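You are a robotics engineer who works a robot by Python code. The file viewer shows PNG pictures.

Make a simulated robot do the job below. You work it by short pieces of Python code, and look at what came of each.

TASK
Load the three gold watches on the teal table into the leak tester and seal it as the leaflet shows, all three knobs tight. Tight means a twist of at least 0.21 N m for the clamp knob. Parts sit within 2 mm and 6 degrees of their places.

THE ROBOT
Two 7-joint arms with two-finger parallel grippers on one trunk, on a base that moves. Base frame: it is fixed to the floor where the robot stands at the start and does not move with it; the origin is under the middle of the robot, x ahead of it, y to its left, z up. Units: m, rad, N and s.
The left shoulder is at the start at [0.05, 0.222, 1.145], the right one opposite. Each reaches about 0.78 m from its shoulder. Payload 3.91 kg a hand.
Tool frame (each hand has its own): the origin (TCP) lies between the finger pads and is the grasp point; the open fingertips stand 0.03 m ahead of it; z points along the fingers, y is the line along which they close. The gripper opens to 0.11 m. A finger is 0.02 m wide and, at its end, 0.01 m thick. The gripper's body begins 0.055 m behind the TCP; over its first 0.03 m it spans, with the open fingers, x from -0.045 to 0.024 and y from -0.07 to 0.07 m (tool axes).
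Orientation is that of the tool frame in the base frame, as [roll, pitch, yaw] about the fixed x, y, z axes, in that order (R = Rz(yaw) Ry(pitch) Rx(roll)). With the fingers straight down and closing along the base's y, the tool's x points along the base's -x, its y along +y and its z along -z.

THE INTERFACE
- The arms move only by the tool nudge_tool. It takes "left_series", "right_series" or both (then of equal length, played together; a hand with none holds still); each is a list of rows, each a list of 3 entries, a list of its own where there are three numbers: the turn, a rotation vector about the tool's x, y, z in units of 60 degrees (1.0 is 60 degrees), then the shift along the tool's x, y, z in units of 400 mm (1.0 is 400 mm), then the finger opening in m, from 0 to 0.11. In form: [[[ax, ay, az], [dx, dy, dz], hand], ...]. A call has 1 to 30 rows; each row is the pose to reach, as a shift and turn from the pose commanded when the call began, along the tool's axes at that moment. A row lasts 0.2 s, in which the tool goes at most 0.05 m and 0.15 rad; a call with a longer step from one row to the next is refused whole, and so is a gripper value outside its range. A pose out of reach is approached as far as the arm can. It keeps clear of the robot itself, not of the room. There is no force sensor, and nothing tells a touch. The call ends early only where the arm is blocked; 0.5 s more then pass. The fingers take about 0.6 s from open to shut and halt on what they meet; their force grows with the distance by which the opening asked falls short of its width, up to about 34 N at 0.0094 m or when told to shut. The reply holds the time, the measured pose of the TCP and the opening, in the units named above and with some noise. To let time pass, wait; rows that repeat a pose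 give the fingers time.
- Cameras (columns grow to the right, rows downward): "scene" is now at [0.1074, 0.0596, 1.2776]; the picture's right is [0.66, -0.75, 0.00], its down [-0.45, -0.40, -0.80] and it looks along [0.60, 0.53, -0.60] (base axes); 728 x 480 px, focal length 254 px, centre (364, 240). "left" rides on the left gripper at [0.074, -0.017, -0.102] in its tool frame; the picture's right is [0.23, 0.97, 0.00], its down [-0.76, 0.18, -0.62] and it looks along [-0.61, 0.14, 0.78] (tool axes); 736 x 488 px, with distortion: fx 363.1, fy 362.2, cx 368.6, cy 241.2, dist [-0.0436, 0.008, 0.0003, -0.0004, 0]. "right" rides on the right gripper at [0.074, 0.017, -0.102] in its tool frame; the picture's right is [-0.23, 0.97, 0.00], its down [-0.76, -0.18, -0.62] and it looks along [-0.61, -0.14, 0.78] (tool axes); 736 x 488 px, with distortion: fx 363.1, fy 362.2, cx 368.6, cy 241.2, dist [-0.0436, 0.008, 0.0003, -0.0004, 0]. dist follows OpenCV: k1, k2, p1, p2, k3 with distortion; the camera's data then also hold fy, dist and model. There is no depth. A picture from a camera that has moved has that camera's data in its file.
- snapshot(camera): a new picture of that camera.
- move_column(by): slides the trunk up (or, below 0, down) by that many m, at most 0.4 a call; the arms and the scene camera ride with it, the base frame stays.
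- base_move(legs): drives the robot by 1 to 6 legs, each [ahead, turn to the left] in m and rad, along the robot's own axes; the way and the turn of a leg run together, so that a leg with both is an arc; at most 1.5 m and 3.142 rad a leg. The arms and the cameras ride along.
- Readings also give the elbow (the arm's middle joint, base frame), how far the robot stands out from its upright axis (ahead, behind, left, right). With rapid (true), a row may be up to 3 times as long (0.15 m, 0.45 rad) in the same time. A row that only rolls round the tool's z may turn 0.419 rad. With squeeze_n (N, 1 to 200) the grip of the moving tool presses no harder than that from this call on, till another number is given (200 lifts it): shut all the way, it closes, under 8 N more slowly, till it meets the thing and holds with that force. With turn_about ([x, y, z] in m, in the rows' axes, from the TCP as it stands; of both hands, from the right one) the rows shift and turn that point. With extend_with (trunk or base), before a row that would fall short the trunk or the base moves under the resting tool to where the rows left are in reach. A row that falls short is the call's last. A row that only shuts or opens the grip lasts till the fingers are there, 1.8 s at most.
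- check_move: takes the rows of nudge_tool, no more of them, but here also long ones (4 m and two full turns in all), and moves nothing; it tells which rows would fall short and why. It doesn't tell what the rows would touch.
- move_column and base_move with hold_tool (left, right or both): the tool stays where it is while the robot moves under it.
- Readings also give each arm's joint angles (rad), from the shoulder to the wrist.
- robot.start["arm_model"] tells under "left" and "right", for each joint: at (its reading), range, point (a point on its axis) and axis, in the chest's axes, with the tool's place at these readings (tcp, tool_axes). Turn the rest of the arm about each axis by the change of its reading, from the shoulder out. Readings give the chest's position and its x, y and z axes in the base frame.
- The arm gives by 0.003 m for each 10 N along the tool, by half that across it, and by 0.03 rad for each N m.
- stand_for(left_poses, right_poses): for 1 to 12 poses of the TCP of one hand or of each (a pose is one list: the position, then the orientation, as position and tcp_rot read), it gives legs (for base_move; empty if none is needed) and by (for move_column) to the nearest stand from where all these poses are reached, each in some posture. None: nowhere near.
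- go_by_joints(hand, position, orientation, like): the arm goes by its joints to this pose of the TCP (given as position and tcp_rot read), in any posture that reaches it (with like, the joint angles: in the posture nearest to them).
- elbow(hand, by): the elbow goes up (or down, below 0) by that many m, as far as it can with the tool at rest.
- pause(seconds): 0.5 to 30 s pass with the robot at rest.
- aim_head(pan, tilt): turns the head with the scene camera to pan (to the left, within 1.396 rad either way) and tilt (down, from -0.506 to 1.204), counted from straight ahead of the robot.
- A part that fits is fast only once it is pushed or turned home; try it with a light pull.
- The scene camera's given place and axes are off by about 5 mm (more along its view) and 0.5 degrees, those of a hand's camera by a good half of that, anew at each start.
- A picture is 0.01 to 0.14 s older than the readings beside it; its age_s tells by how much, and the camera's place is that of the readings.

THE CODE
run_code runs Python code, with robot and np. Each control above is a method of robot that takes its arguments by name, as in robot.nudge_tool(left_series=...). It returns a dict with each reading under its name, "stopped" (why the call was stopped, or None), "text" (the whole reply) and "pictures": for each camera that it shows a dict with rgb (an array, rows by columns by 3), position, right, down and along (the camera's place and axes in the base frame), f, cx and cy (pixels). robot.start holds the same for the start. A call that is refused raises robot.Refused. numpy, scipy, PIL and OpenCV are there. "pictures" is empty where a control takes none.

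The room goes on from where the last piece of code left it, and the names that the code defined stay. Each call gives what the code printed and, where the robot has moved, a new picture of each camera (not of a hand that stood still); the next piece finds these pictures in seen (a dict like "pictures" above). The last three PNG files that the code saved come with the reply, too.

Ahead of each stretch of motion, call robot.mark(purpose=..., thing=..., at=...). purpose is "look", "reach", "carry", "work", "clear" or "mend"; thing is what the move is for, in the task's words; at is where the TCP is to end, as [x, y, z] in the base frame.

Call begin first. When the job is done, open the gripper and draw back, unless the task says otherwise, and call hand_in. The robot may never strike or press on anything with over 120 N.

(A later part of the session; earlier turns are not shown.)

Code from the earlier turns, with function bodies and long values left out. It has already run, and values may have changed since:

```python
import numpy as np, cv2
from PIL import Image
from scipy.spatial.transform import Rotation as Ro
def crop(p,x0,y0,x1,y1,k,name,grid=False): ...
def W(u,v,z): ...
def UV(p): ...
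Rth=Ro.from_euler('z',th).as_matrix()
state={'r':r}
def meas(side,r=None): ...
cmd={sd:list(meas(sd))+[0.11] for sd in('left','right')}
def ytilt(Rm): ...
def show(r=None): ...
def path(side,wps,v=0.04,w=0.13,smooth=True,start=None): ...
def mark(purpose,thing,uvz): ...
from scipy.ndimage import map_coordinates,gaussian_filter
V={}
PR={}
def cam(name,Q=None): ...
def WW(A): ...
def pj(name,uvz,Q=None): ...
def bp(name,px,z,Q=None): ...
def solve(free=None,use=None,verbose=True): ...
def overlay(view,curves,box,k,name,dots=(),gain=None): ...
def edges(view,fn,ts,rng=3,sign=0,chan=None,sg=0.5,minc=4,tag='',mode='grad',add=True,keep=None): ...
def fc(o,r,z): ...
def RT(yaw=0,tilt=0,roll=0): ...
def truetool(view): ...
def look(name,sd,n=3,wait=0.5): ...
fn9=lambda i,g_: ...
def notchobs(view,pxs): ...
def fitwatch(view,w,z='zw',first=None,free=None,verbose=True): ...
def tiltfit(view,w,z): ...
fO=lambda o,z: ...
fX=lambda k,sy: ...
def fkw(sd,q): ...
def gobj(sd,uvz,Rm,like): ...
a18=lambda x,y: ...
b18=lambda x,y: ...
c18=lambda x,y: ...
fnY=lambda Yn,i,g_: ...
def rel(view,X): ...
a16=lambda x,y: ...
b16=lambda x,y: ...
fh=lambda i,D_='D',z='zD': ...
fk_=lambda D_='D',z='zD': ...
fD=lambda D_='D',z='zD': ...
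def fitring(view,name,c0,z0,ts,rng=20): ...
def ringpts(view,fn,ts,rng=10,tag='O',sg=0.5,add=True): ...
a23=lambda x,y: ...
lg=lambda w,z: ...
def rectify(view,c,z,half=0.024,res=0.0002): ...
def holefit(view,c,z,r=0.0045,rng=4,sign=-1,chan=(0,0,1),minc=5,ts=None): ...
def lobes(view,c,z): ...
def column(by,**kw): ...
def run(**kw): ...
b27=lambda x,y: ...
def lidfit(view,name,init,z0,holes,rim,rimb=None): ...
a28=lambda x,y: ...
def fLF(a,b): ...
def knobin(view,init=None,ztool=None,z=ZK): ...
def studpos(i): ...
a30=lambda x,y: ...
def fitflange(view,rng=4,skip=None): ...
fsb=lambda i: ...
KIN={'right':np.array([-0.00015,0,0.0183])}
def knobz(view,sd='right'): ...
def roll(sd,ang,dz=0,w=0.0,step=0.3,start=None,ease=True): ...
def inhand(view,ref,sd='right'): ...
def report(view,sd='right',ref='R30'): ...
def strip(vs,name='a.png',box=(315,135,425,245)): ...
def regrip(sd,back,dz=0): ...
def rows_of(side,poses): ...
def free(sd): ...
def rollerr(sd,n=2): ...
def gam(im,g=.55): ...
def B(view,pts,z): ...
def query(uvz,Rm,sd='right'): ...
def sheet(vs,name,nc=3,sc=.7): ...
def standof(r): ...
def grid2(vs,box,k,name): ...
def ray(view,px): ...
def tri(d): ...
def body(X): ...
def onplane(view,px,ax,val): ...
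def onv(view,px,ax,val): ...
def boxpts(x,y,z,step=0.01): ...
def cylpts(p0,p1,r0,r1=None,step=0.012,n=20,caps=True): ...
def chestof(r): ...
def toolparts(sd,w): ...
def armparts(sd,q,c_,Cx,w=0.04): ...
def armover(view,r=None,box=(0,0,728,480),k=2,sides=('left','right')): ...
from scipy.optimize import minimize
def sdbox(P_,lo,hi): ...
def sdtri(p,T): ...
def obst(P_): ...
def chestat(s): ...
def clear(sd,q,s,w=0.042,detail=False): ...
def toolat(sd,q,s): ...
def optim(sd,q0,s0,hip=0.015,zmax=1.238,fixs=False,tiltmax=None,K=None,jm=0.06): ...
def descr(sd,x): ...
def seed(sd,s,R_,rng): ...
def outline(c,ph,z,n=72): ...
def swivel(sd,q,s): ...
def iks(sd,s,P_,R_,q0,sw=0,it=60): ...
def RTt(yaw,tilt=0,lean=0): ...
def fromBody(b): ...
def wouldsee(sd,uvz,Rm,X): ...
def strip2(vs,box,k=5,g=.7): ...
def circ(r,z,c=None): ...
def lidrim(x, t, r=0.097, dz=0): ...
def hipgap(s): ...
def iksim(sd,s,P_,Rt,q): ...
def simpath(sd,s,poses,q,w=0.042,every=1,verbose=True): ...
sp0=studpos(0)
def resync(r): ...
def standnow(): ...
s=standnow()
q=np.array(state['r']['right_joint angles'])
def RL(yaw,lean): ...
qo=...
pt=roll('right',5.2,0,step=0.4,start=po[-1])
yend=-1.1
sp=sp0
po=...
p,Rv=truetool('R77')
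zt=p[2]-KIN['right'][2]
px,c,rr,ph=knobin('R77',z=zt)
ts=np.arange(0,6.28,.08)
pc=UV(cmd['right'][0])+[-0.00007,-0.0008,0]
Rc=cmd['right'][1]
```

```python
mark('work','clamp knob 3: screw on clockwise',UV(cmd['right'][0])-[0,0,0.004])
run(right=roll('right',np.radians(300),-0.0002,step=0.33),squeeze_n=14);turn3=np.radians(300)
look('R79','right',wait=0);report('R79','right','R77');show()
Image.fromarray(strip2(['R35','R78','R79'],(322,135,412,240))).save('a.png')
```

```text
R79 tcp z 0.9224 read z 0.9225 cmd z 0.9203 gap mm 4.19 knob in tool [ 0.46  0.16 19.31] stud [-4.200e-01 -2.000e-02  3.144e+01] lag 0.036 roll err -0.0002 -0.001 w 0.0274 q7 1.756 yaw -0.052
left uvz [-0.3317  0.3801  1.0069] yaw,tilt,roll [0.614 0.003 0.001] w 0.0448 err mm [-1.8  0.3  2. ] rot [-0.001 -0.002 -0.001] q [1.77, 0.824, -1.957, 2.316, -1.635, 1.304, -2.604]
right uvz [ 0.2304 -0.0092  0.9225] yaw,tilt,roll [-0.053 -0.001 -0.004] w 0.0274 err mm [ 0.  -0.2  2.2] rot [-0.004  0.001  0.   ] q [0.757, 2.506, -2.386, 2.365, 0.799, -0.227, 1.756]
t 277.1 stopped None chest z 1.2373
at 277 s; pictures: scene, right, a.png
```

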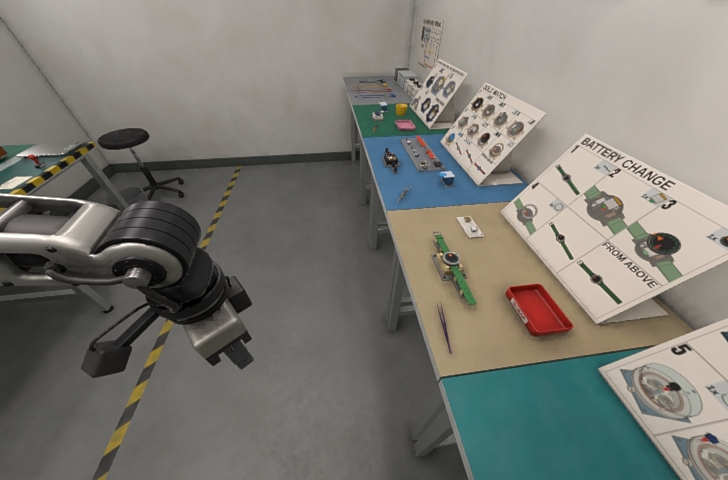

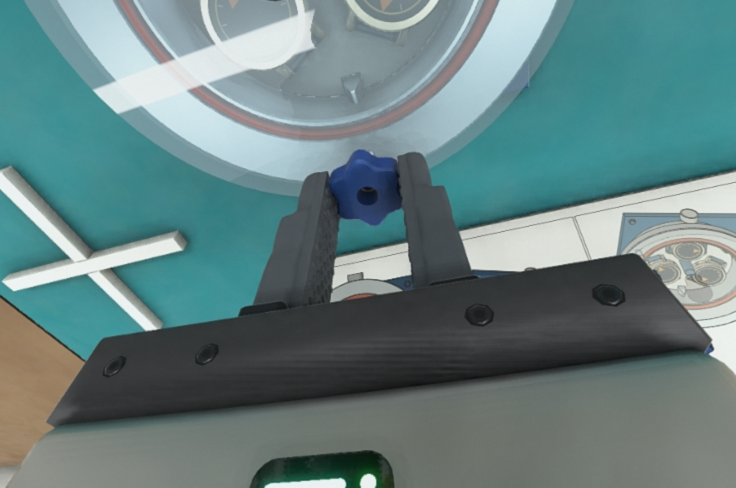

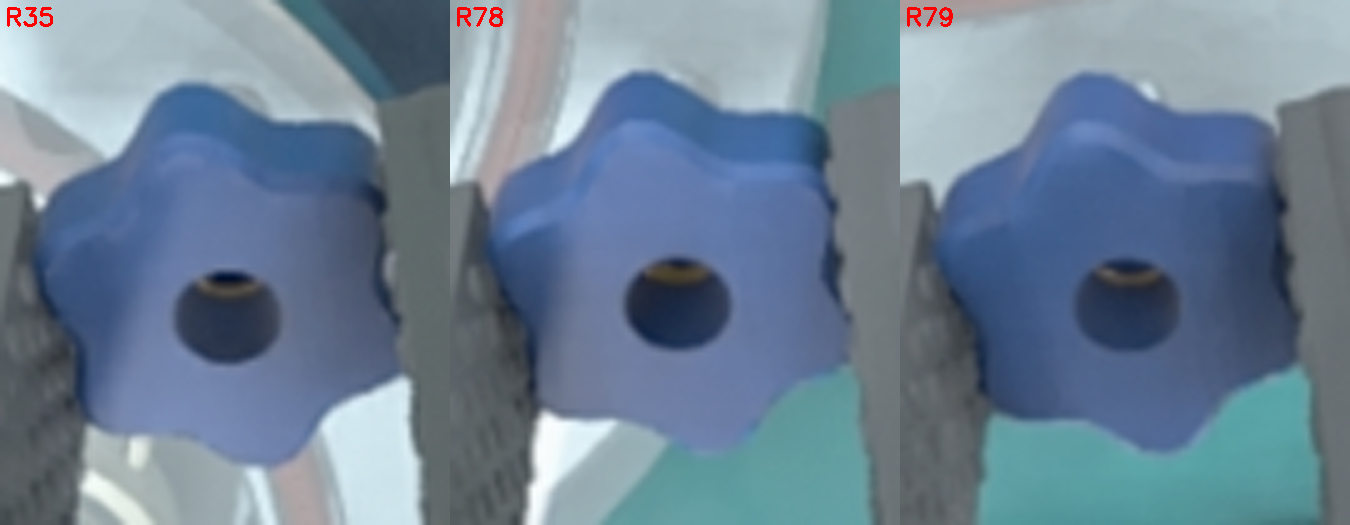

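```python
names=['R79']
for k in range(3):
    run(right=regrip('right',2*np.pi,0.001 if k==0 else 0),squeeze_n=15)
    w0=state['r']['right_gripper_width'];print('grip',w0,state['r']['right_joint angles'])
    if not 0.0265<w0<0.0285: print('odd grip',w0);break
    run(right=roll('right',2*np.pi,-0.0013,step=0.38),squeeze_n=15);turn3+=2*np.pi
    nm='R%d'%(80+k);look(nm,'right',wait=0);report(nm,'right','R77');names.append(nm)
    if state['r']['right_gripper_width']>0.028 or abs(state['r']['right_position'][2]-UV(cmd['right'][0])[2])>0.003: break
print(turn3);show();Image.fromarray(strip2(names,(322,135,412,240))).save('a.png')
```

```text
grip 0.0274 [-0.305, 2.019, -1.895, 2.36, -1.199, -0.644, -2.159]
R80 tcp z 0.9203 read z 0.9208 cmd z 0.92 gap mm 2.15 knob in tool [ 1.26  0.07 19.31] stud [ 0.92  0.1  29.4 ] lag 0.024 roll err 0.0008 0.0015 w 0.0274 q7 1.801 yaw -0.054
grip 0.0274 [-0.318, 2.011, -1.881, 2.356, -1.194, -0.648, -2.155]
R81 tcp z 0.9193 read z 0.9189 cmd z 0.9187 gap mm 1.16 knob in tool [ 0.91  0.09 19.31] stud [ 0.36  0.08 28.41] lag 0.036 roll err 0.0058 0.0055 w 0.0274 q7 1.817 yaw -0.058
grip 0.0274 [-0.337, 2.007, -1.866, 2.358, -1.183, -0.653, -2.161]
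R82 tcp z 0.9176 read z 0.9175 cmd z 0.9174 gap mm -0.54 knob in tool [ 0.85  0.06 19.31] stud [ 0.66  0.11 26.71] lag 0.031 roll err 0.0038 0.0041 w 0.0274 q7 1.841 yaw -0.057
24.08554367752175
left uvz [-0.3313  0.3799  1.0067] yaw,tilt,roll [0.616 0.004 0.002] w 0.0448 err mm [-1.4  0.1  1.8] rot [ 0.    -0.002  0.001] q [1.77, 0.822, -1.957, 2.316, -1.635, 1.302, -2.604]
right uvz [ 0.2324 -0.0086  0.9175] yaw,tilt,roll [-0.057  0.001 -0.003] w 0.0274 err mm [2.  0.4 0.1] rot [-0.003 -0.001 -0.004] q [0.764, 2.487, -2.4, 2.354, 0.723, -0.222, 1.841]
t 304.2 stopped None chest z 1.237
at 304 s; pictures: scene, right, a.png
```

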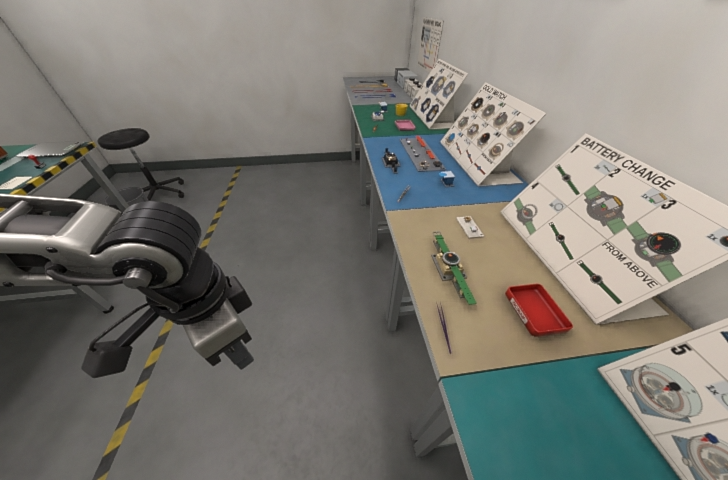

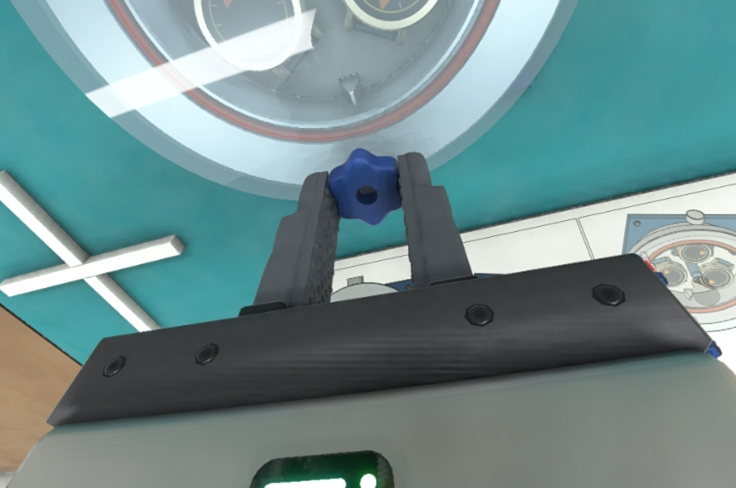

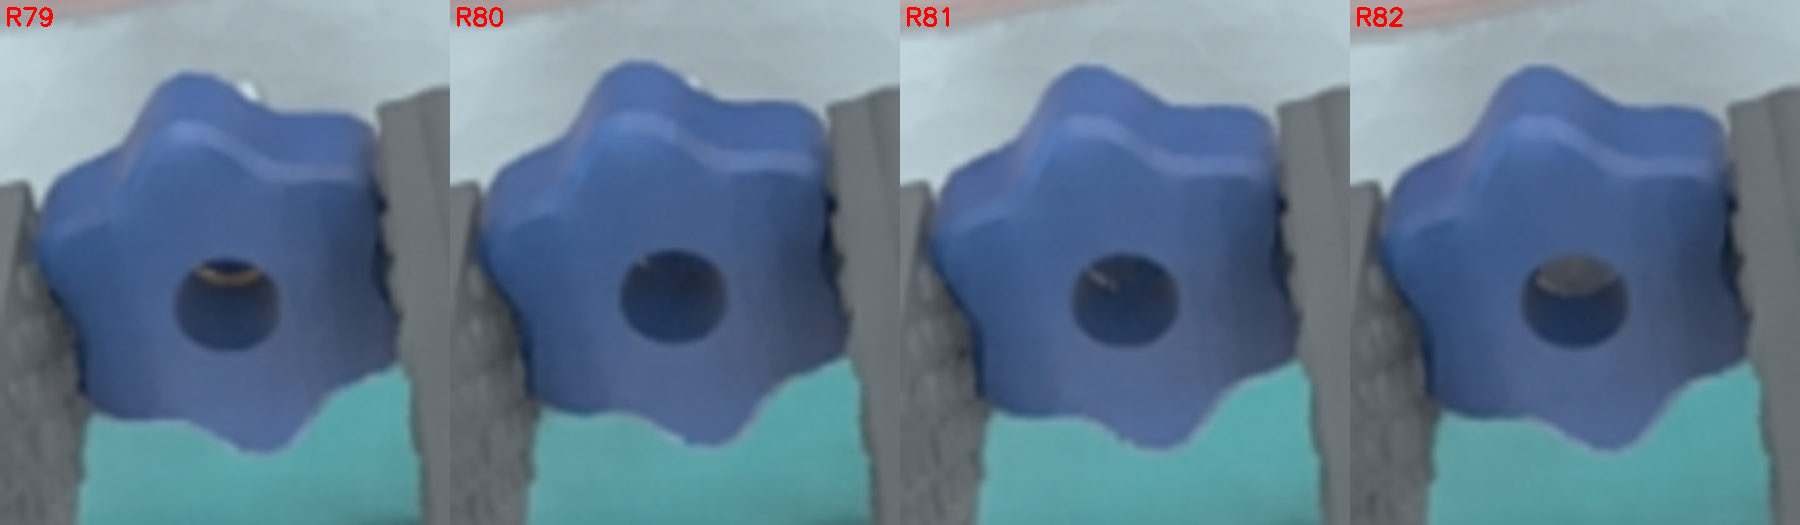

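```python
mark('work','clamp knob 3: tighten',UV(cmd['right'][0])-[0,0,0.0008])
run(right=regrip('right',np.radians(300),-0.0006),squeeze_n=32)
w0=state['r']['right_gripper_width'];print('grip',w0,state['r']['right_joint angles']);names=[]
for k in range(7):
    run(right=roll('right',0.7,-0.00013,step=0.24,ease=False),squeeze_n=32)
    nm='R%d'%(83+k);look(nm,'right',wait=0);report(nm,'right','R77');names.append(nm)
    if state['r']['right_gripper_width']>w0+0.0006 or Ro.from_matrix(cmd['right'][1].T@meas('right')[1]).as_rotvec()[2]<-0.009: break
    turn3+=0.7
print(turn3);show();Image.fromarray(strip2(names[-4:],(322,135,412,240))).save('a.png')
```

```text
grip 0.0266 [-0.154, 2.03, -1.988, 2.356, -1.154, -0.572, -1.185]
R83 tcp z 0.9166 read z 0.9172 cmd z 0.9167 gap mm -1.6 knob in tool [-0.34 -0.04 19.31] stud [ 0.28  1.01 25.64] lag 0.011 roll err -0.0092 -0.01 w 0.0266 q7 -0.56 yaw -1.79
24.08554367752175
left uvz [-0.3316  0.38    1.0065] yaw,tilt,roll [0.616 0.004 0.002] w 0.0448 err mm [-1.7  0.1  1.6] rot [ 0.    -0.002  0.001] q [1.768, 0.822, -1.957, 2.316, -1.637, 1.302, -2.604]
right uvz [ 0.2311 -0.0095  0.9172] yaw,tilt,roll [-1.791  0.005 -0.004] w 0.0266 err mm [ 0.8 -0.4  0.5] rot [-0.004  0.005  0.009] q [0.024, 2.068, -2.103, 2.351, -1.129, -0.487, -0.56]
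t 309.3 stopped None chest z 1.2375
at 309 s; pictures: scene, right, a.png
```

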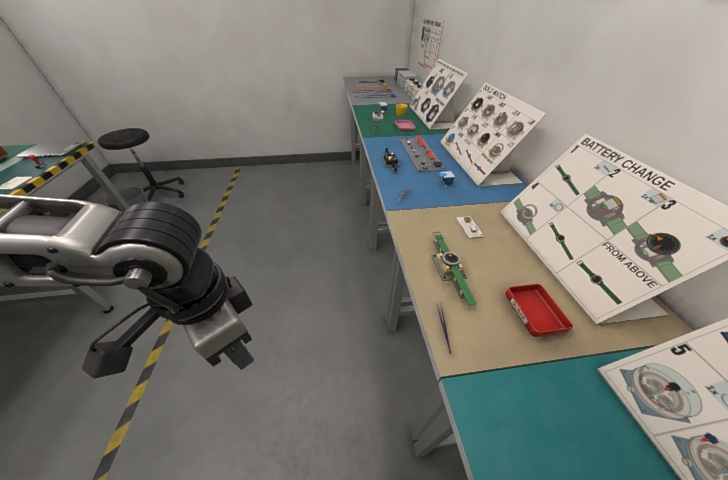

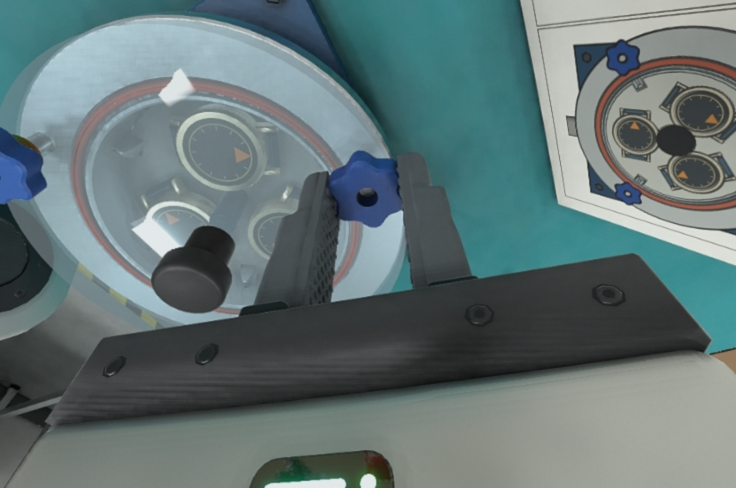

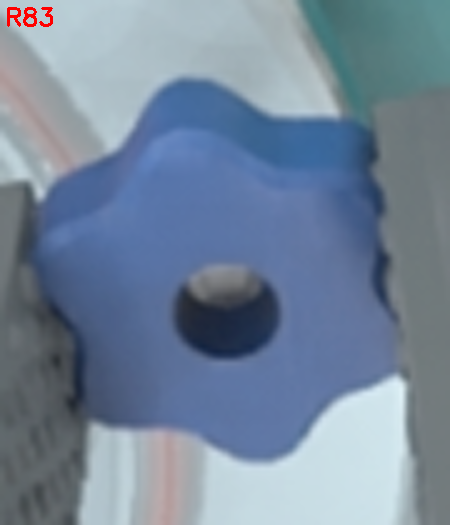

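```python
turn3=24.79
for k in range(6):
    run(right=roll('right',0.35,-0.00005,step=0.18,ease=False),squeeze_n=32)
    nm='R%d'%(84+k);look(nm,'right',wait=0);report(nm,'right','R77');names.append(nm)
    if state['r']['right_gripper_width']>w0+0.0008: break
    turn3+=0.35
print(turn3);show();Image.fromarray(strip2(names[-4:],(322,135,412,240))).save('a.png')
```

```text
R84 tcp z 0.916 read z 0.9171 cmd z 0.9166 gap mm -2.21 knob in tool [-0.21 -0.03 19.31] stud [ 0.71  1.23 25.03] lag -0.005 roll err -0.0102 -0.0092 w 0.0266 q7 -0.26 yaw -2.141
R85 tcp z 0.9165 read z 0.9171 cmd z 0.9166 gap mm -1.65 knob in tool [-0.41 -0.06 19.31] stud [ 0.51  0.98 25.59] lag 0.03 roll err -0.0162 -0.0164 w 0.0266 q7 0.016 yaw -2.484
R86 tcp z 0.9168 read z 0.917 cmd z 0.9165 gap mm -1.33 knob in tool [-0.26  0.   19.31] stud [ 0.54  0.37 25.92] lag 0.022 roll err -0.0272 -0.0246 w 0.0267 q7 0.244 yaw -2.825
R87 tcp z 0.9173 read z 0.9169 cmd z 0.9165 gap mm -0.84 knob in tool [-0.48  0.02 19.31] stud [ 0.3   0.05 26.41] lag 0.068 roll err -0.0282 -0.032 w 0.027 q7 0.445 yaw 3.115
R88 tcp z 0.9165 read z 0.9148 cmd z 0.9164 gap mm -1.68 knob in tool [-1.100e+00  1.000e-02  1.931e+01] stud [-0.16 -0.41 25.57] lag 0.286 roll err -0.0202 -0.021 w 0.0296 q7 0.618 yaw 2.754
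26.190000000000005
left uvz [-0.3313  0.3799  1.0066] yaw,tilt,roll [0.616 0.004 0.002] w 0.0448 err mm [-1.4  0.1  1.7] rot [ 0.    -0.002  0.001] q [1.768, 0.822, -1.957, 2.316, -1.637, 1.302, -2.604]
right uvz [ 0.2315 -0.0097  0.9148] yaw,tilt,roll [ 2.753e+00 -3.000e-03  1.000e-03] w 0.0296 err mm [ 1.1 -0.7 -1.6] rot [-0.002 -0.003  0.02 ] q [0.471, 2.26, -2.337, 2.351, -0.721, -0.227, 0.618]
t 313.0 stopped None chest z 1.2375
at 313 s; pictures: scene, right, a.png
```

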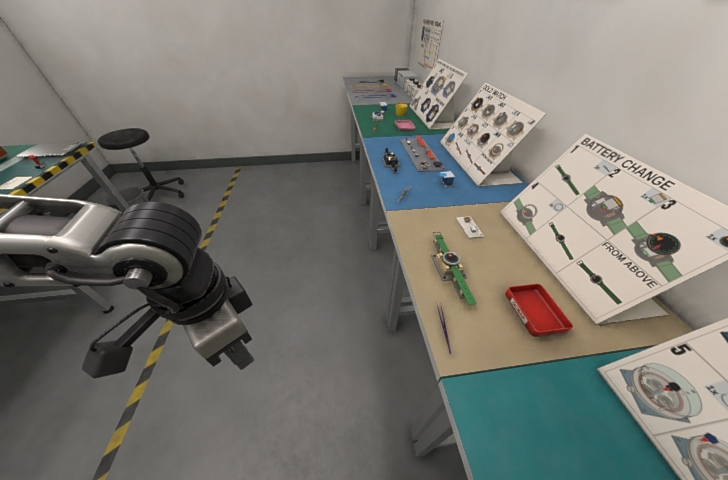

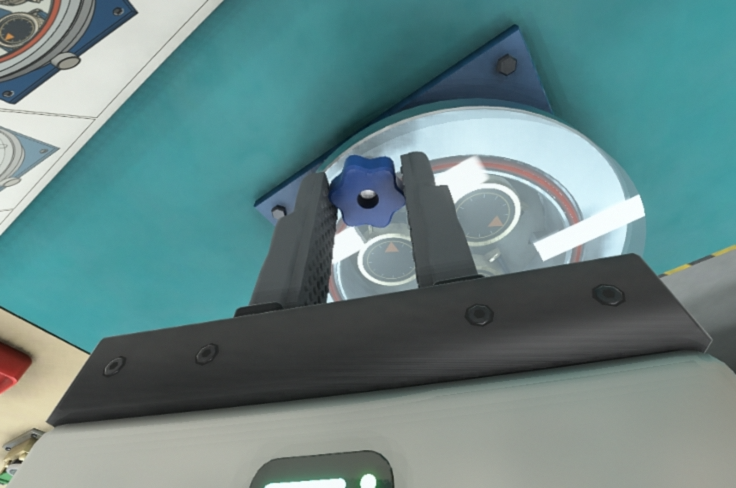

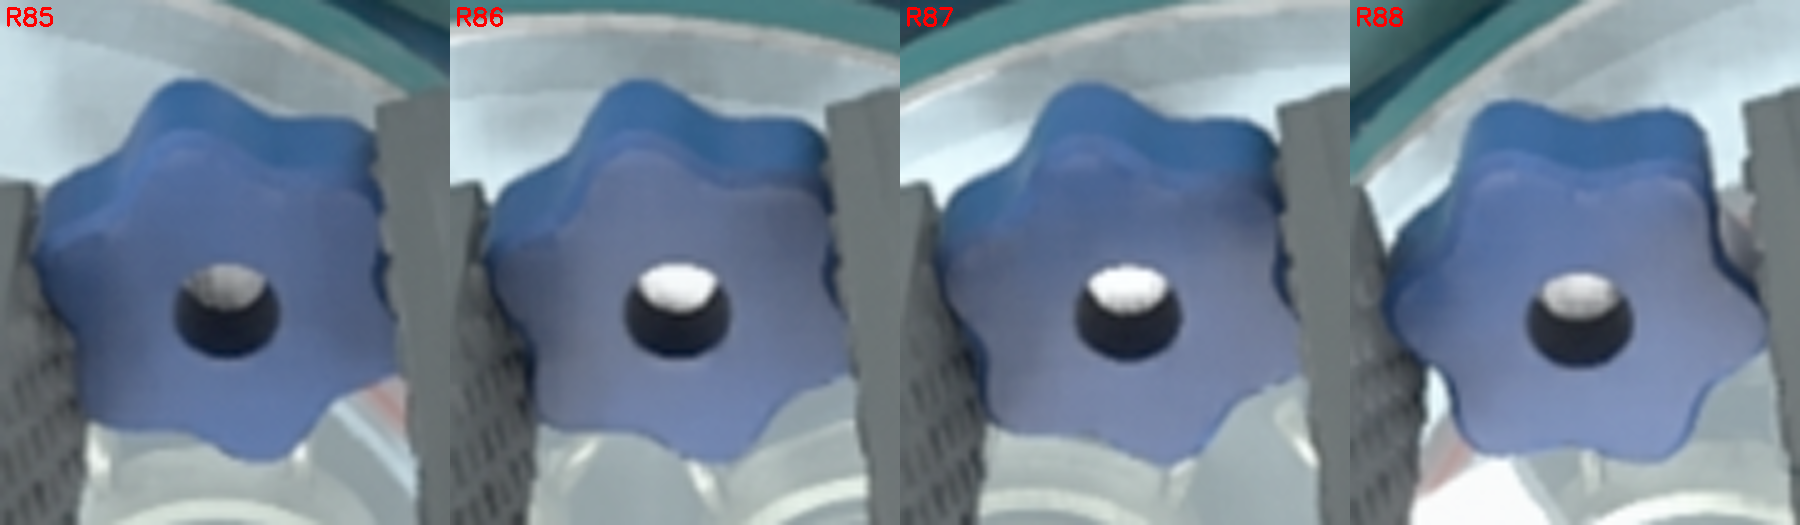

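```python
def holecrop(v,k=16,h=16):
    sd=V[v]['cam'];p,Rv=truetool(v);zt=p[2]-0.019;px,c,rr,ph=knobin(v,z=zt)
    Mx=np.array([[1/k,0,px[0]-h+0.5/k],[0,1/k,px[1]-h+.5/k]])
    im=cv2.warpAffine(gam(V[v]['rgb'],.6),Mx,(2*h*k,2*h*k),flags=cv2.INTER_CUBIC|cv2.WARP_INVERSE_MAP)
    for j in range(-2,3): cv2.line(im,(0,h*k+j*k),(60,h*k+j*k),(255,255,0) if j else (255,0,0),1);cv2.line(im,(2*h*k-60,h*k+j*k),(2*h*k,h*k+j*k),(255,255,0) if j else (255,0,0),1)
    col=map_coordinates(V[v]['rgb'].astype(float).mean(2),[px[1]+np.arange(-5,5.1,1),np.full(11,px[0]+.5)],order=1);print(v,col.round().astype(int).tolist())
    return cv2.putText(im,v,(5,25),0,.8,(255,0,0),2)
Image.fromarray(np.vstack([np.hstack([holecrop(v,12,14) for v in row]) for row in (['R44','R45','R46','R48','R50'],['L65','L66','L67','L69','L70'],['R82','R83','R85','R87','R88'])])).save('a.png')
s=standnow();q=np.array(state['r']['right_joint angles'])
for yaw in(2.75,1.7,-2.5):
    pp=path('right',[((0.23,-0.009,0.96),cmd['right'][1],.044),((0.17,-0.07,0.96),RT(yaw),.044),((0.102,-0.083,0.955),RT(yaw),.044),((0.102,-0.083,0.917),RT(yaw),.044)],v=0.035)
    print(yaw,robot.check_move(right_series=rows_of('right',pp))['text'])
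```

```text
R44 [20, 18, 17, 19, 21, 21, 20, 20, 20, 21, 22]
R45 [158, 136, 121, 86, 39, 20, 20, 21, 21, 22, 24]
R46 [252, 241, 222, 193, 137, 68, 32, 28, 29, 28, 29]
R48 [47, 44, 38, 37, 33, 26, 23, 23, 24, 25, 27]
R50 [44, 44, 45, 47, 44, 31, 26, 26, 27, 27, 27]
L65 [50, 36, 29, 29, 29, 30, 31, 32, 33, 34, 37]
L66 [77, 52, 32, 34, 31, 31, 33, 34, 34, 36, 37]
L67 [123, 93, 72, 44, 26, 27, 28, 29, 30, 31, 34]
L69 [54, 51, 52, 51, 35, 30, 30, 31, 31, 33, 34]
L70 [66, 58, 57, 46, 30, 25, 26, 26, 28, 30, 32]
R82 [43, 40, 38, 37, 28, 25, 27, 27, 28, 29, 31]
R83 [63, 48, 40, 34, 26, 22, 21, 22, 22, 23, 24]
R85 [90, 76, 65, 49, 25, 14, 13, 13, 12, 13, 15]
R87 [237, 207, 175, 141, 76, 27, 18, 18, 17, 16, 17]
R88 [166, 138, 127, 105, 61, 24, 17, 19, 18, 19, 21]
2.75 every row is in reach
1.7 every row is in reach
-2.5 every row is in reach
at 313 s; pictures: scene, a.png
```

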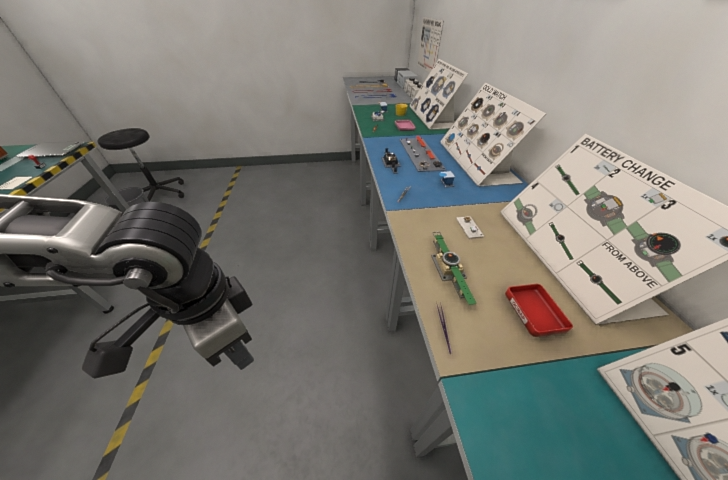

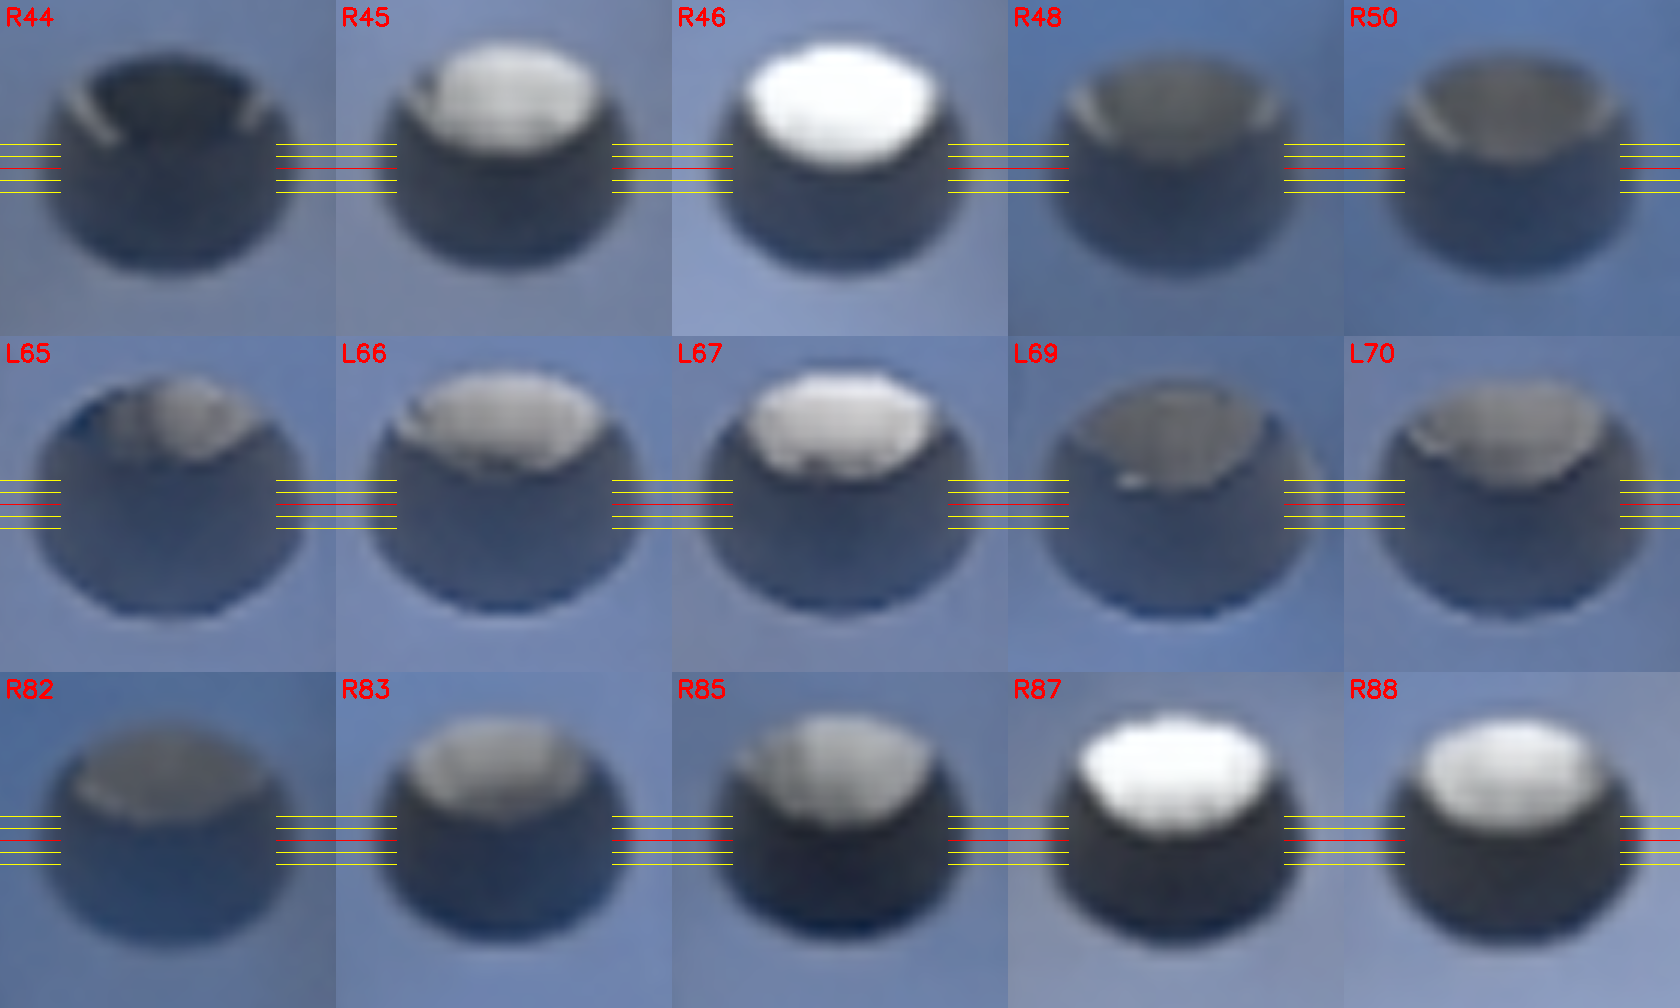

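```python
print({k:np.round(PR[k],4).tolist() for k in('zfl','rfl','rgo','rbo','zfo','O','zO','rO','O25','zO25','tO25','rhole','thD','zD28','stud','zt','zpl')})
# true yaw of the hand from the table's front edge, against the commanded yaw
def edgeyaw(v):
    vs=np.linspace(-.33,.32,131);fn=lambda Q,t:np.c_[t*0+.0052,t,t*0+.82]
    im=V[v]['rgb'].astype(float);q=pj(v,fn(PR,vs));qi=pj(v,fn(PR,vs)+[.006,0,0]);qo=pj(v,fn(PR,vs)-[.006,0,0]);ok=[]
    c=cam(v);front=(WW(fn(PR,vs))-c['position'])@c['along']>0.05
    for i in range(len(vs)):
        if front[i] and all(5<a[0]<730 and 5<a[1]<480 for a in(q[i],qi[i],qo[i])):
            a=im[int(qi[i,1]),int(qi[i,0])];b=im[int(qo[i,1]),int(qo[i,0])]
            if a[1]-a[0]>45 and abs(b[1]-b[0])<14 and b.mean()>95: ok.append(vs[i])
    if len(ok)<6: return None
    P_=edges(v,fn,ok,rng=6,chan=(1,-1,0),add=False,minc=6)
    X=bp(v,P_,.82);k=np.polyfit(X[:,1],X[:,0],1)
    for it in range(3): m=np.abs(np.polyval(k,X[:,1])-X[:,0])<.0005;k=np.polyfit(X[m,1],X[m,0],1)
    return k[0],m.sum(),np.ptp(X[m,1])
for v in['R33','R47','R48','R35','R37','R39','R42','R46','R41','R45','R34','R44','R40','R43','R49','R50','R51']:
    e=edgeyaw(v);Rv=truetool(v)[1];Rc=V[v]['cmd'][1];er=Ro.from_matrix(Rc.T@Rv).as_rotvec()[2]
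    print(v,round(ytilt(Rc)[0],2),'read',round(er,4),'edge',e and (round(e[0],4),e[1],round(e[2],2)),'roll err by edge',e and round(er-e[0],4))
crop(gam(V['R83']['rgb'],.9),560,20,736,230,6,'a.png');crop(gam(V['R13']['rgb'],.9),480,0,700,260,5,'b.png');crop(gam(V['R25']['rgb'],.9),0,0,736,330,2,'c.png')
```

```text
{'zfl': [0.8652], 'rfl': [0.0969], 'rgo': [0.0745], 'rbo': [0.065], 'zfo': [0.8313], 'O': [0.2737, -0.2431], 'zO': [0.8322], 'rO': [0.0711], 'O25': [0.1446, -0.0073], 'zO25': [0.8666], 'tO25': [-0.0028, 0.0008], 'rhole': [0.0048], 'thD': [0.0121], 'zD28': [0.8804], 'stud': [0.0868, 0.8909], 'zt': [0.826], 'zpl': [0.8279]}
R33 -0.62 read -0.0016 edge (np.float64(0.0028), np.int64(43), np.float64(0.21)) roll err by edge -0.0044
R47 -0.64 read -0.0097 edge (np.float64(0.0048), np.int64(42), np.float64(0.2)) roll err by edge -0.0145
R48 -0.64 read -0.0068 edge (np.float64(0.0045), np.int64(41), np.float64(0.2)) roll err by edge -0.0113
R35 2.07 read 0.0007 edge (np.float64(0.0076), np.int64(19), np.float64(0.13)) roll err by edge -0.0069
R37 2.07 read 0.004 edge (np.float64(0.007), np.int64(19), np.float64(0.13)) roll err by edge -0.003
R39 2.07 read 0.0031 edge (np.float64(0.0037), np.int64(17), np.float64(0.13)) roll err by edge -0.0006
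R42 1.91 read 0.002 edge (np.float64(0.0037), np.int64(22), np.float64(0.13)) roll err by edge -0.0017
R46 2.01 read 0.0034 edge (np.float64(0.0045), np.int64(21), np.float64(0.15)) roll err by edge -0.0011
R41 3.11 read 0.0029 edge (np.float64(0.0052), np.int64(82), np.float64(0.58)) roll err by edge -0.0022
R45 2.86 read -0.0003 edge (np.float64(0.0076), np.int64(33), np.float64(0.24)) roll err by edge -0.0079
R34 -2.72 read -0.0048 edge (np.float64(0.0034), np.int64(18), np.float64(0.34)) roll err by edge -0.0082
R44 -2.73 read 0.006 edge (np.float64(0.0041), np.int64(15), np.float64(0.27)) roll err by edge 0.002
R40 -1.08 read 0.0025 edge (np.float64(0.0063), np.int64(44), np.float64(0.22)) roll err by edge -0.0038
R43 -1.23 read 0.0027 edge (np.float64(0.0046), np.int64(38), np.float64(0.22)) roll err by edge -0.0019
R49 -1.44 read -0.002 edge (np.float64(0.0034), np.int64(27), np.float64(0.17)) roll err by edge -0.0054
R50 -1.78 read -0.0026 edge (np.float64(0.0047), np.int64(17), np.float64(0.15)) roll err by edge -0.0073
R51 -1.98 read -0.0102 edge (np.float64(0.0044), np.int64(7), np.float64(0.14)) roll err by edge -0.0147
at 313 s; pictures: a.png, b.png, c.png
```

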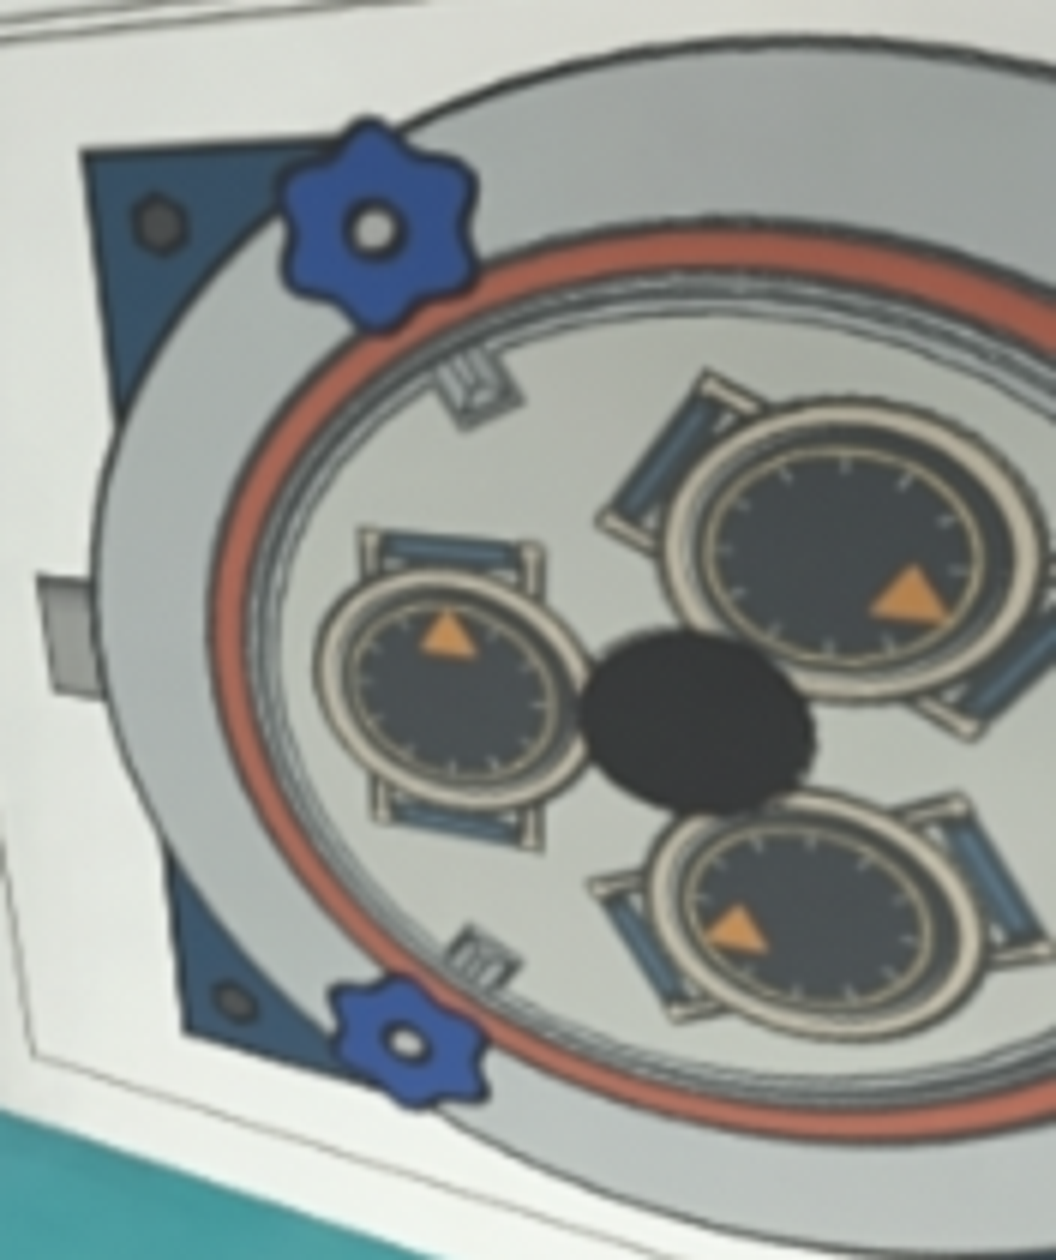

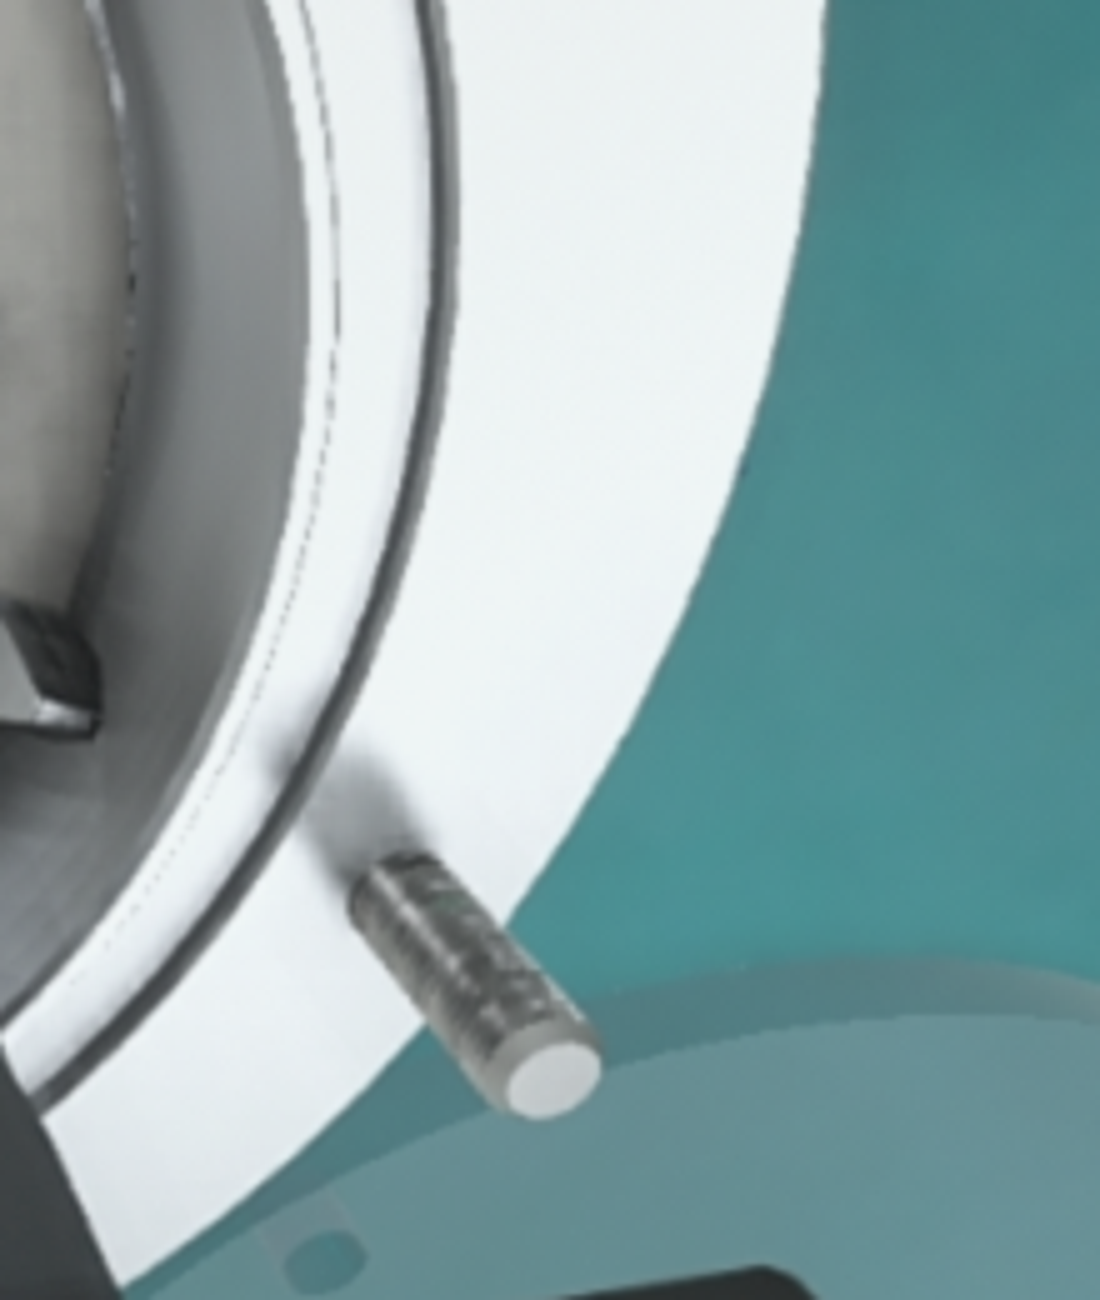

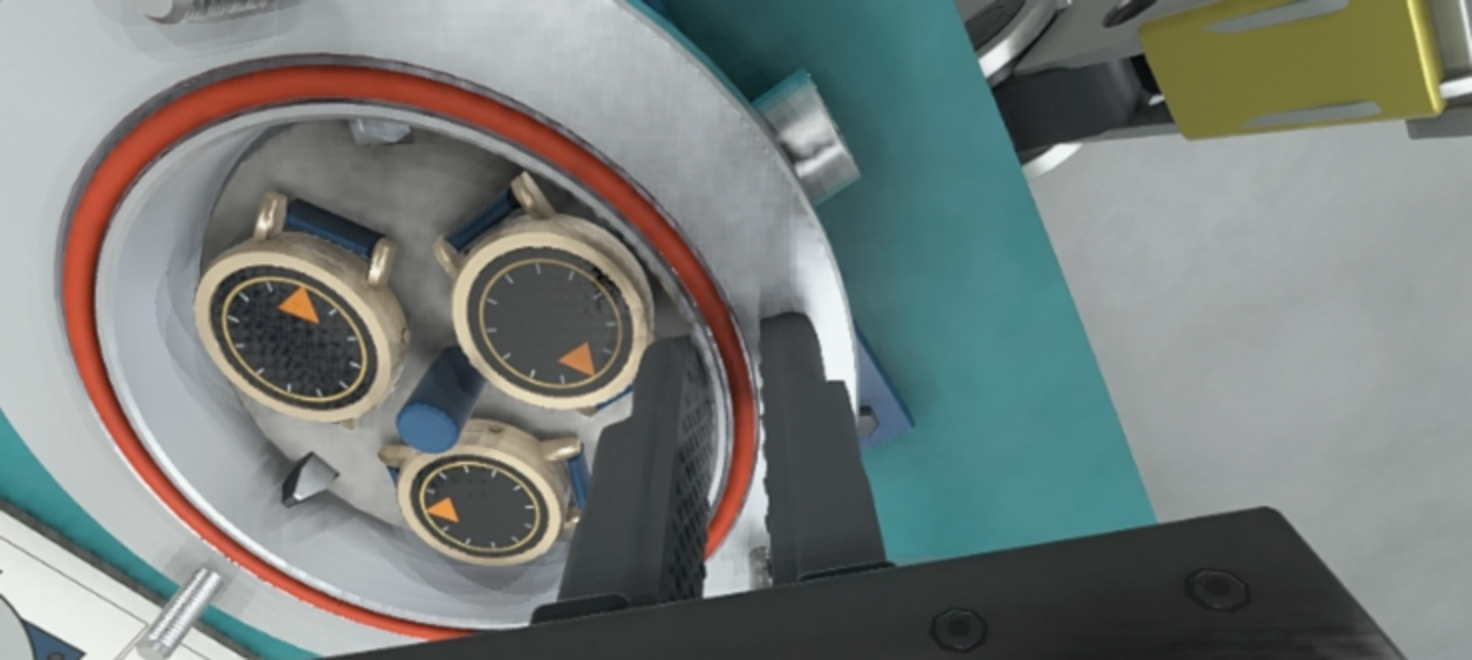

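```python
sp=studpos(2);y1=-1.78+4*np.pi/3;pr=UV(cmd['right'][0]);Rr=cmd['right'][1];wo=0.044
st=(cmd['right'][0],Rr,wo)
pp=[st]+path('right',[((pr[0],pr[1],0.958),Rr,wo),((0.17,-0.055,0.965),RT(y1+0.12),wo),((sp[0]-0.001,sp[1],0.955),RT(y1),wo),((sp[0]-0.001,sp[1],0.94),RT(y1),wo)],v=0.035,start=st)
qo,cl=simpath('right',standnow(),pp,np.array(state['r']['right_joint angles']),every=3)
mark('reach','clamp knob 1: check that it is tight',(sp[0],sp[1],0.916))
run(right=pp,squeeze_n=32);look('R89','right',wait=0);show()
fitflange('R89');solve(free=['n_R89'],verbose=False)
px,c,rr,ph=knobin('R89',init=sp[:2],z=0.8975);print(c,rr,ph,rel('R89',[*c,.8975]),rel('R89',[*sp[:2],.8975]))
```

```text
[ 0.23  -0.009  0.916] e 0.0 [ 0.48  2.27 -2.34  2.36 -0.72 -0.23  0.63] sw -0.17 f1-tester -0.0286 fore-board 0.1993
[ 0.192 -0.038  0.962] e 0.0002 [ 0.49  2.54 -2.5   2.47 -0.94 -0.14  0.73] sw -0.12 f2-tester 0.0174 fore-board 0.2588
[ 0.101 -0.083  0.954] e 0.0014 [-0.22  1.43 -2.51  2.48 -1.17 -1.44  1.29] sw -1.55 f1-tester 0.0083 fore-board 0.1483
[ 0.101 -0.083  0.94 ] e 0.0 [-0.19  1.41 -2.49  2.47 -1.11 -1.42  1.29] sw -1.55 f2-tester -0.005 fore-board 0.1446
left uvz [-0.3313  0.3801  1.0066] yaw,tilt,roll [0.616 0.004 0.002] w 0.0448 err mm [-1.4  0.3  1.7] rot [ 0.    -0.002  0.001] q [1.772, 0.824, -1.955, 2.316, -1.634, 1.304, -2.604]
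right uvz [ 0.1017 -0.0823  0.9394] yaw,tilt,roll [ 2.407e+00 -2.000e-03 -4.000e-03] w 0.0435 err mm [ 1.1  0.4 -0.6] rot [ 0.001 -0.004 -0.001] q [-0.625, 1.47, -2.026, 2.471, -1.126, -1.346, 1.257]
t 317.2 stopped None chest z 1.2358
[ 0.10168353 -0.08181208] 0.004104615915831964 (np.float64(0.4882122302716474), np.float64(0.01523744405600674), np.float64(0.0009661749345882443)) [[ 1.01  1.54 41.52]] [[ 1.54  2.23 41.52]]
at 317 s; pictures: scene, right
```

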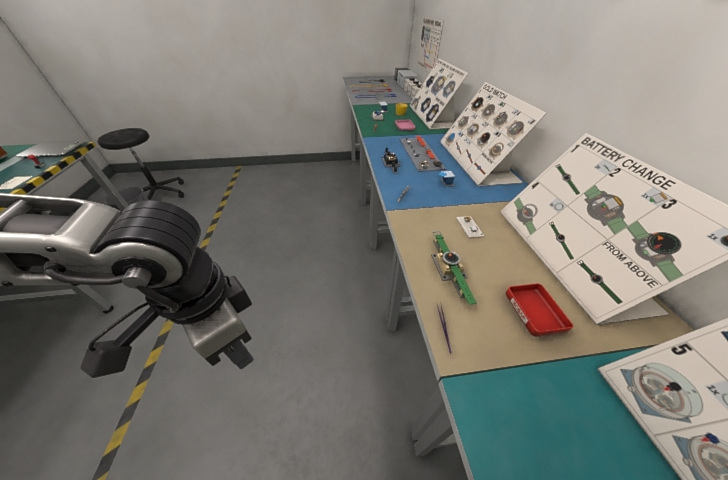

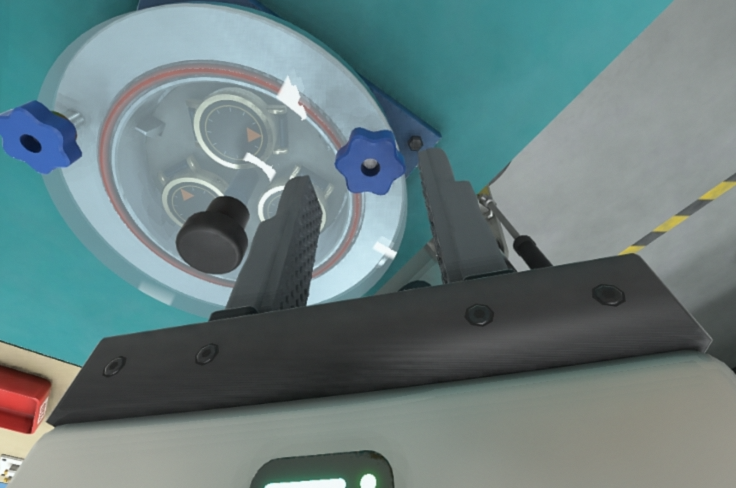

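```python
def knobsil(view,c,ph,zt,box,k=4,r0=.0146,r1=.0015,h=.0105):
    a=np.arange(120)*2*np.pi/120;r=r0+r1*np.cos(6*(a-ph));m=np.zeros(((box[3]-box[1])*k,(box[2]-box[0])*k),np.uint8)
    for z in np.linspace(zt-0.001,zt-0.001-h,5):
        q=(pj(view,np.c_[c[0]+r*np.cos(a),c[1]+r*np.sin(a),a*0+z])-box[:2]+.5)*k-.5
        cv2.fillPoly(m,[np.round(q*16).astype(np.int32)],255,cv2.LINE_AA,4)
    return cv2.resize(m,None,fx=1/k,fy=1/k,interpolation=cv2.INTER_AREA)/255.
def knobang(view,c,zt=0.8975,show_=False):
    q=pj(view,[*c[:2],zt-.005])[0];rad=int(np.linalg.norm(pj(view,[c[0]+.016,c[1],zt])[0]-pj(view,[*c[:2],zt])[0])*1.0+np.linalg.norm(pj(view,[c[0],c[1]+.016,zt])[0]-pj(view,[*c[:2],zt])[0])*.7)+3
    H,Wd=V[view]['rgb'].shape[:2];box=np.array([max(0,int(q[0])-rad),max(0,int(q[1])-rad),min(Wd,int(q[0])+rad),min(H,int(q[1])+rad)])
    im=V[view]['rgb'][box[1]:box[3],box[0]:box[2]].astype(float);g=(im[...,2]-im[...,1])/(im[...,2]+20);mk=np.clip((g-.12)/.12,0,1)
    from scipy.ndimage import binary_fill_holes,binary_erosion
    mk=np.maximum(mk,binary_erosion(binary_fill_holes(mk>.5),iterations=1))
    f=lambda x:np.sum((knobsil(view,c[:2]+x[:2]*1e-3,x[2]/10,zt,box)-mk)**2)
    best=min((minimize(f,[0,0,p*10],method='Nelder-Mead',options=dict(xatol=.02,fatol=.05,initial_simplex=np.array([0,0,p*10])+np.vstack([np.zeros(3),np.eye(3)]))) for p in(0,.35,.7)),key=lambda r:r.fun)
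    return round(best.x[2]/10%(np.pi/3),3),best.x[:2].round(1),round(best.fun/mk.sum(),3)
print('knob 1')
for v in('R50','R51','S58','L60','L69','S71','R73','R77','R78','R89'): print(v,knobang(v,studpos(2)))
print('knob 2')
for v in('L69','L70','S71','R73','R83'): print(v,knobang(v,studpos(1)))
print('knob 3')
for v in('R87','R88','R89'): print(v,knobang(v,studpos(0)))
print('hand yaws mod 60',{v:round(ytilt(truetool(v)[1])[0]%(np.pi/3),3) for v in('R50','R51','L69','L70','R87','R88','R89')})
```

```text
knob 1
R50 (np.float64(0.289), array([-0.9,  0. ]), np.float64(0.058))
R51 (np.float64(0.295), array([-0.8, -0.2]), np.float64(0.076))
S58 (np.float64(0.335), array([ 0.1, -0. ]), np.float64(0.079))
L60 (np.float64(0.335), array([-0. , -1.1]), np.float64(0.048))
L69 (np.float64(0.511), array([ 0.5, -2. ]), np.float64(0.033))
S71 (np.float64(0.47), array([ 0.4, -0.2]), np.float64(0.061))
R73 (np.float64(0.511), array([-0.9,  0.1]), np.float64(0.052))
R77 (np.float64(0.526), array([-0.8, -1.2]), np.float64(0.061))
R78 (np.float64(0.509), array([-1.3, -0.9]), np.float64(0.057))
R89 (np.float64(0.507), array([-0.4,  0.7]), np.float64(0.274))
knob 2
L69 (np.float64(0.774), array([ 0.9, -0.4]), np.float64(0.075))
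L70 (np.float64(0.744), array([ 0.5, -0.3]), np.float64(0.072))
S71 (np.float64(0.683), array([0.6, 0.2]), np.float64(0.073))
R73 (np.float64(0.761), array([-1.8, -0.5]), np.float64(0.067))
R83 (np.float64(0.749), array([-2.5,  0.2]), np.float64(0.014))
knob 3
R87 (np.float64(1.024), array([-1.7,  0.7]), np.float64(0.128))
R88 (np.float64(0.894), array([-1.5,  0.5]), np.float64(0.098))
R89 (np.float64(0.899), array([0.5, 1.7]), np.float64(0.045))
hand yaws mod 60 {'R50': 0.315, 'R51': 0.123, 'L69': 0.743, 'L70': 0.243, 'R87': 1.021, 'R88': 0.66, 'R89': 0.311}
at 317 s; pictures: none, as the robot has not moved
```

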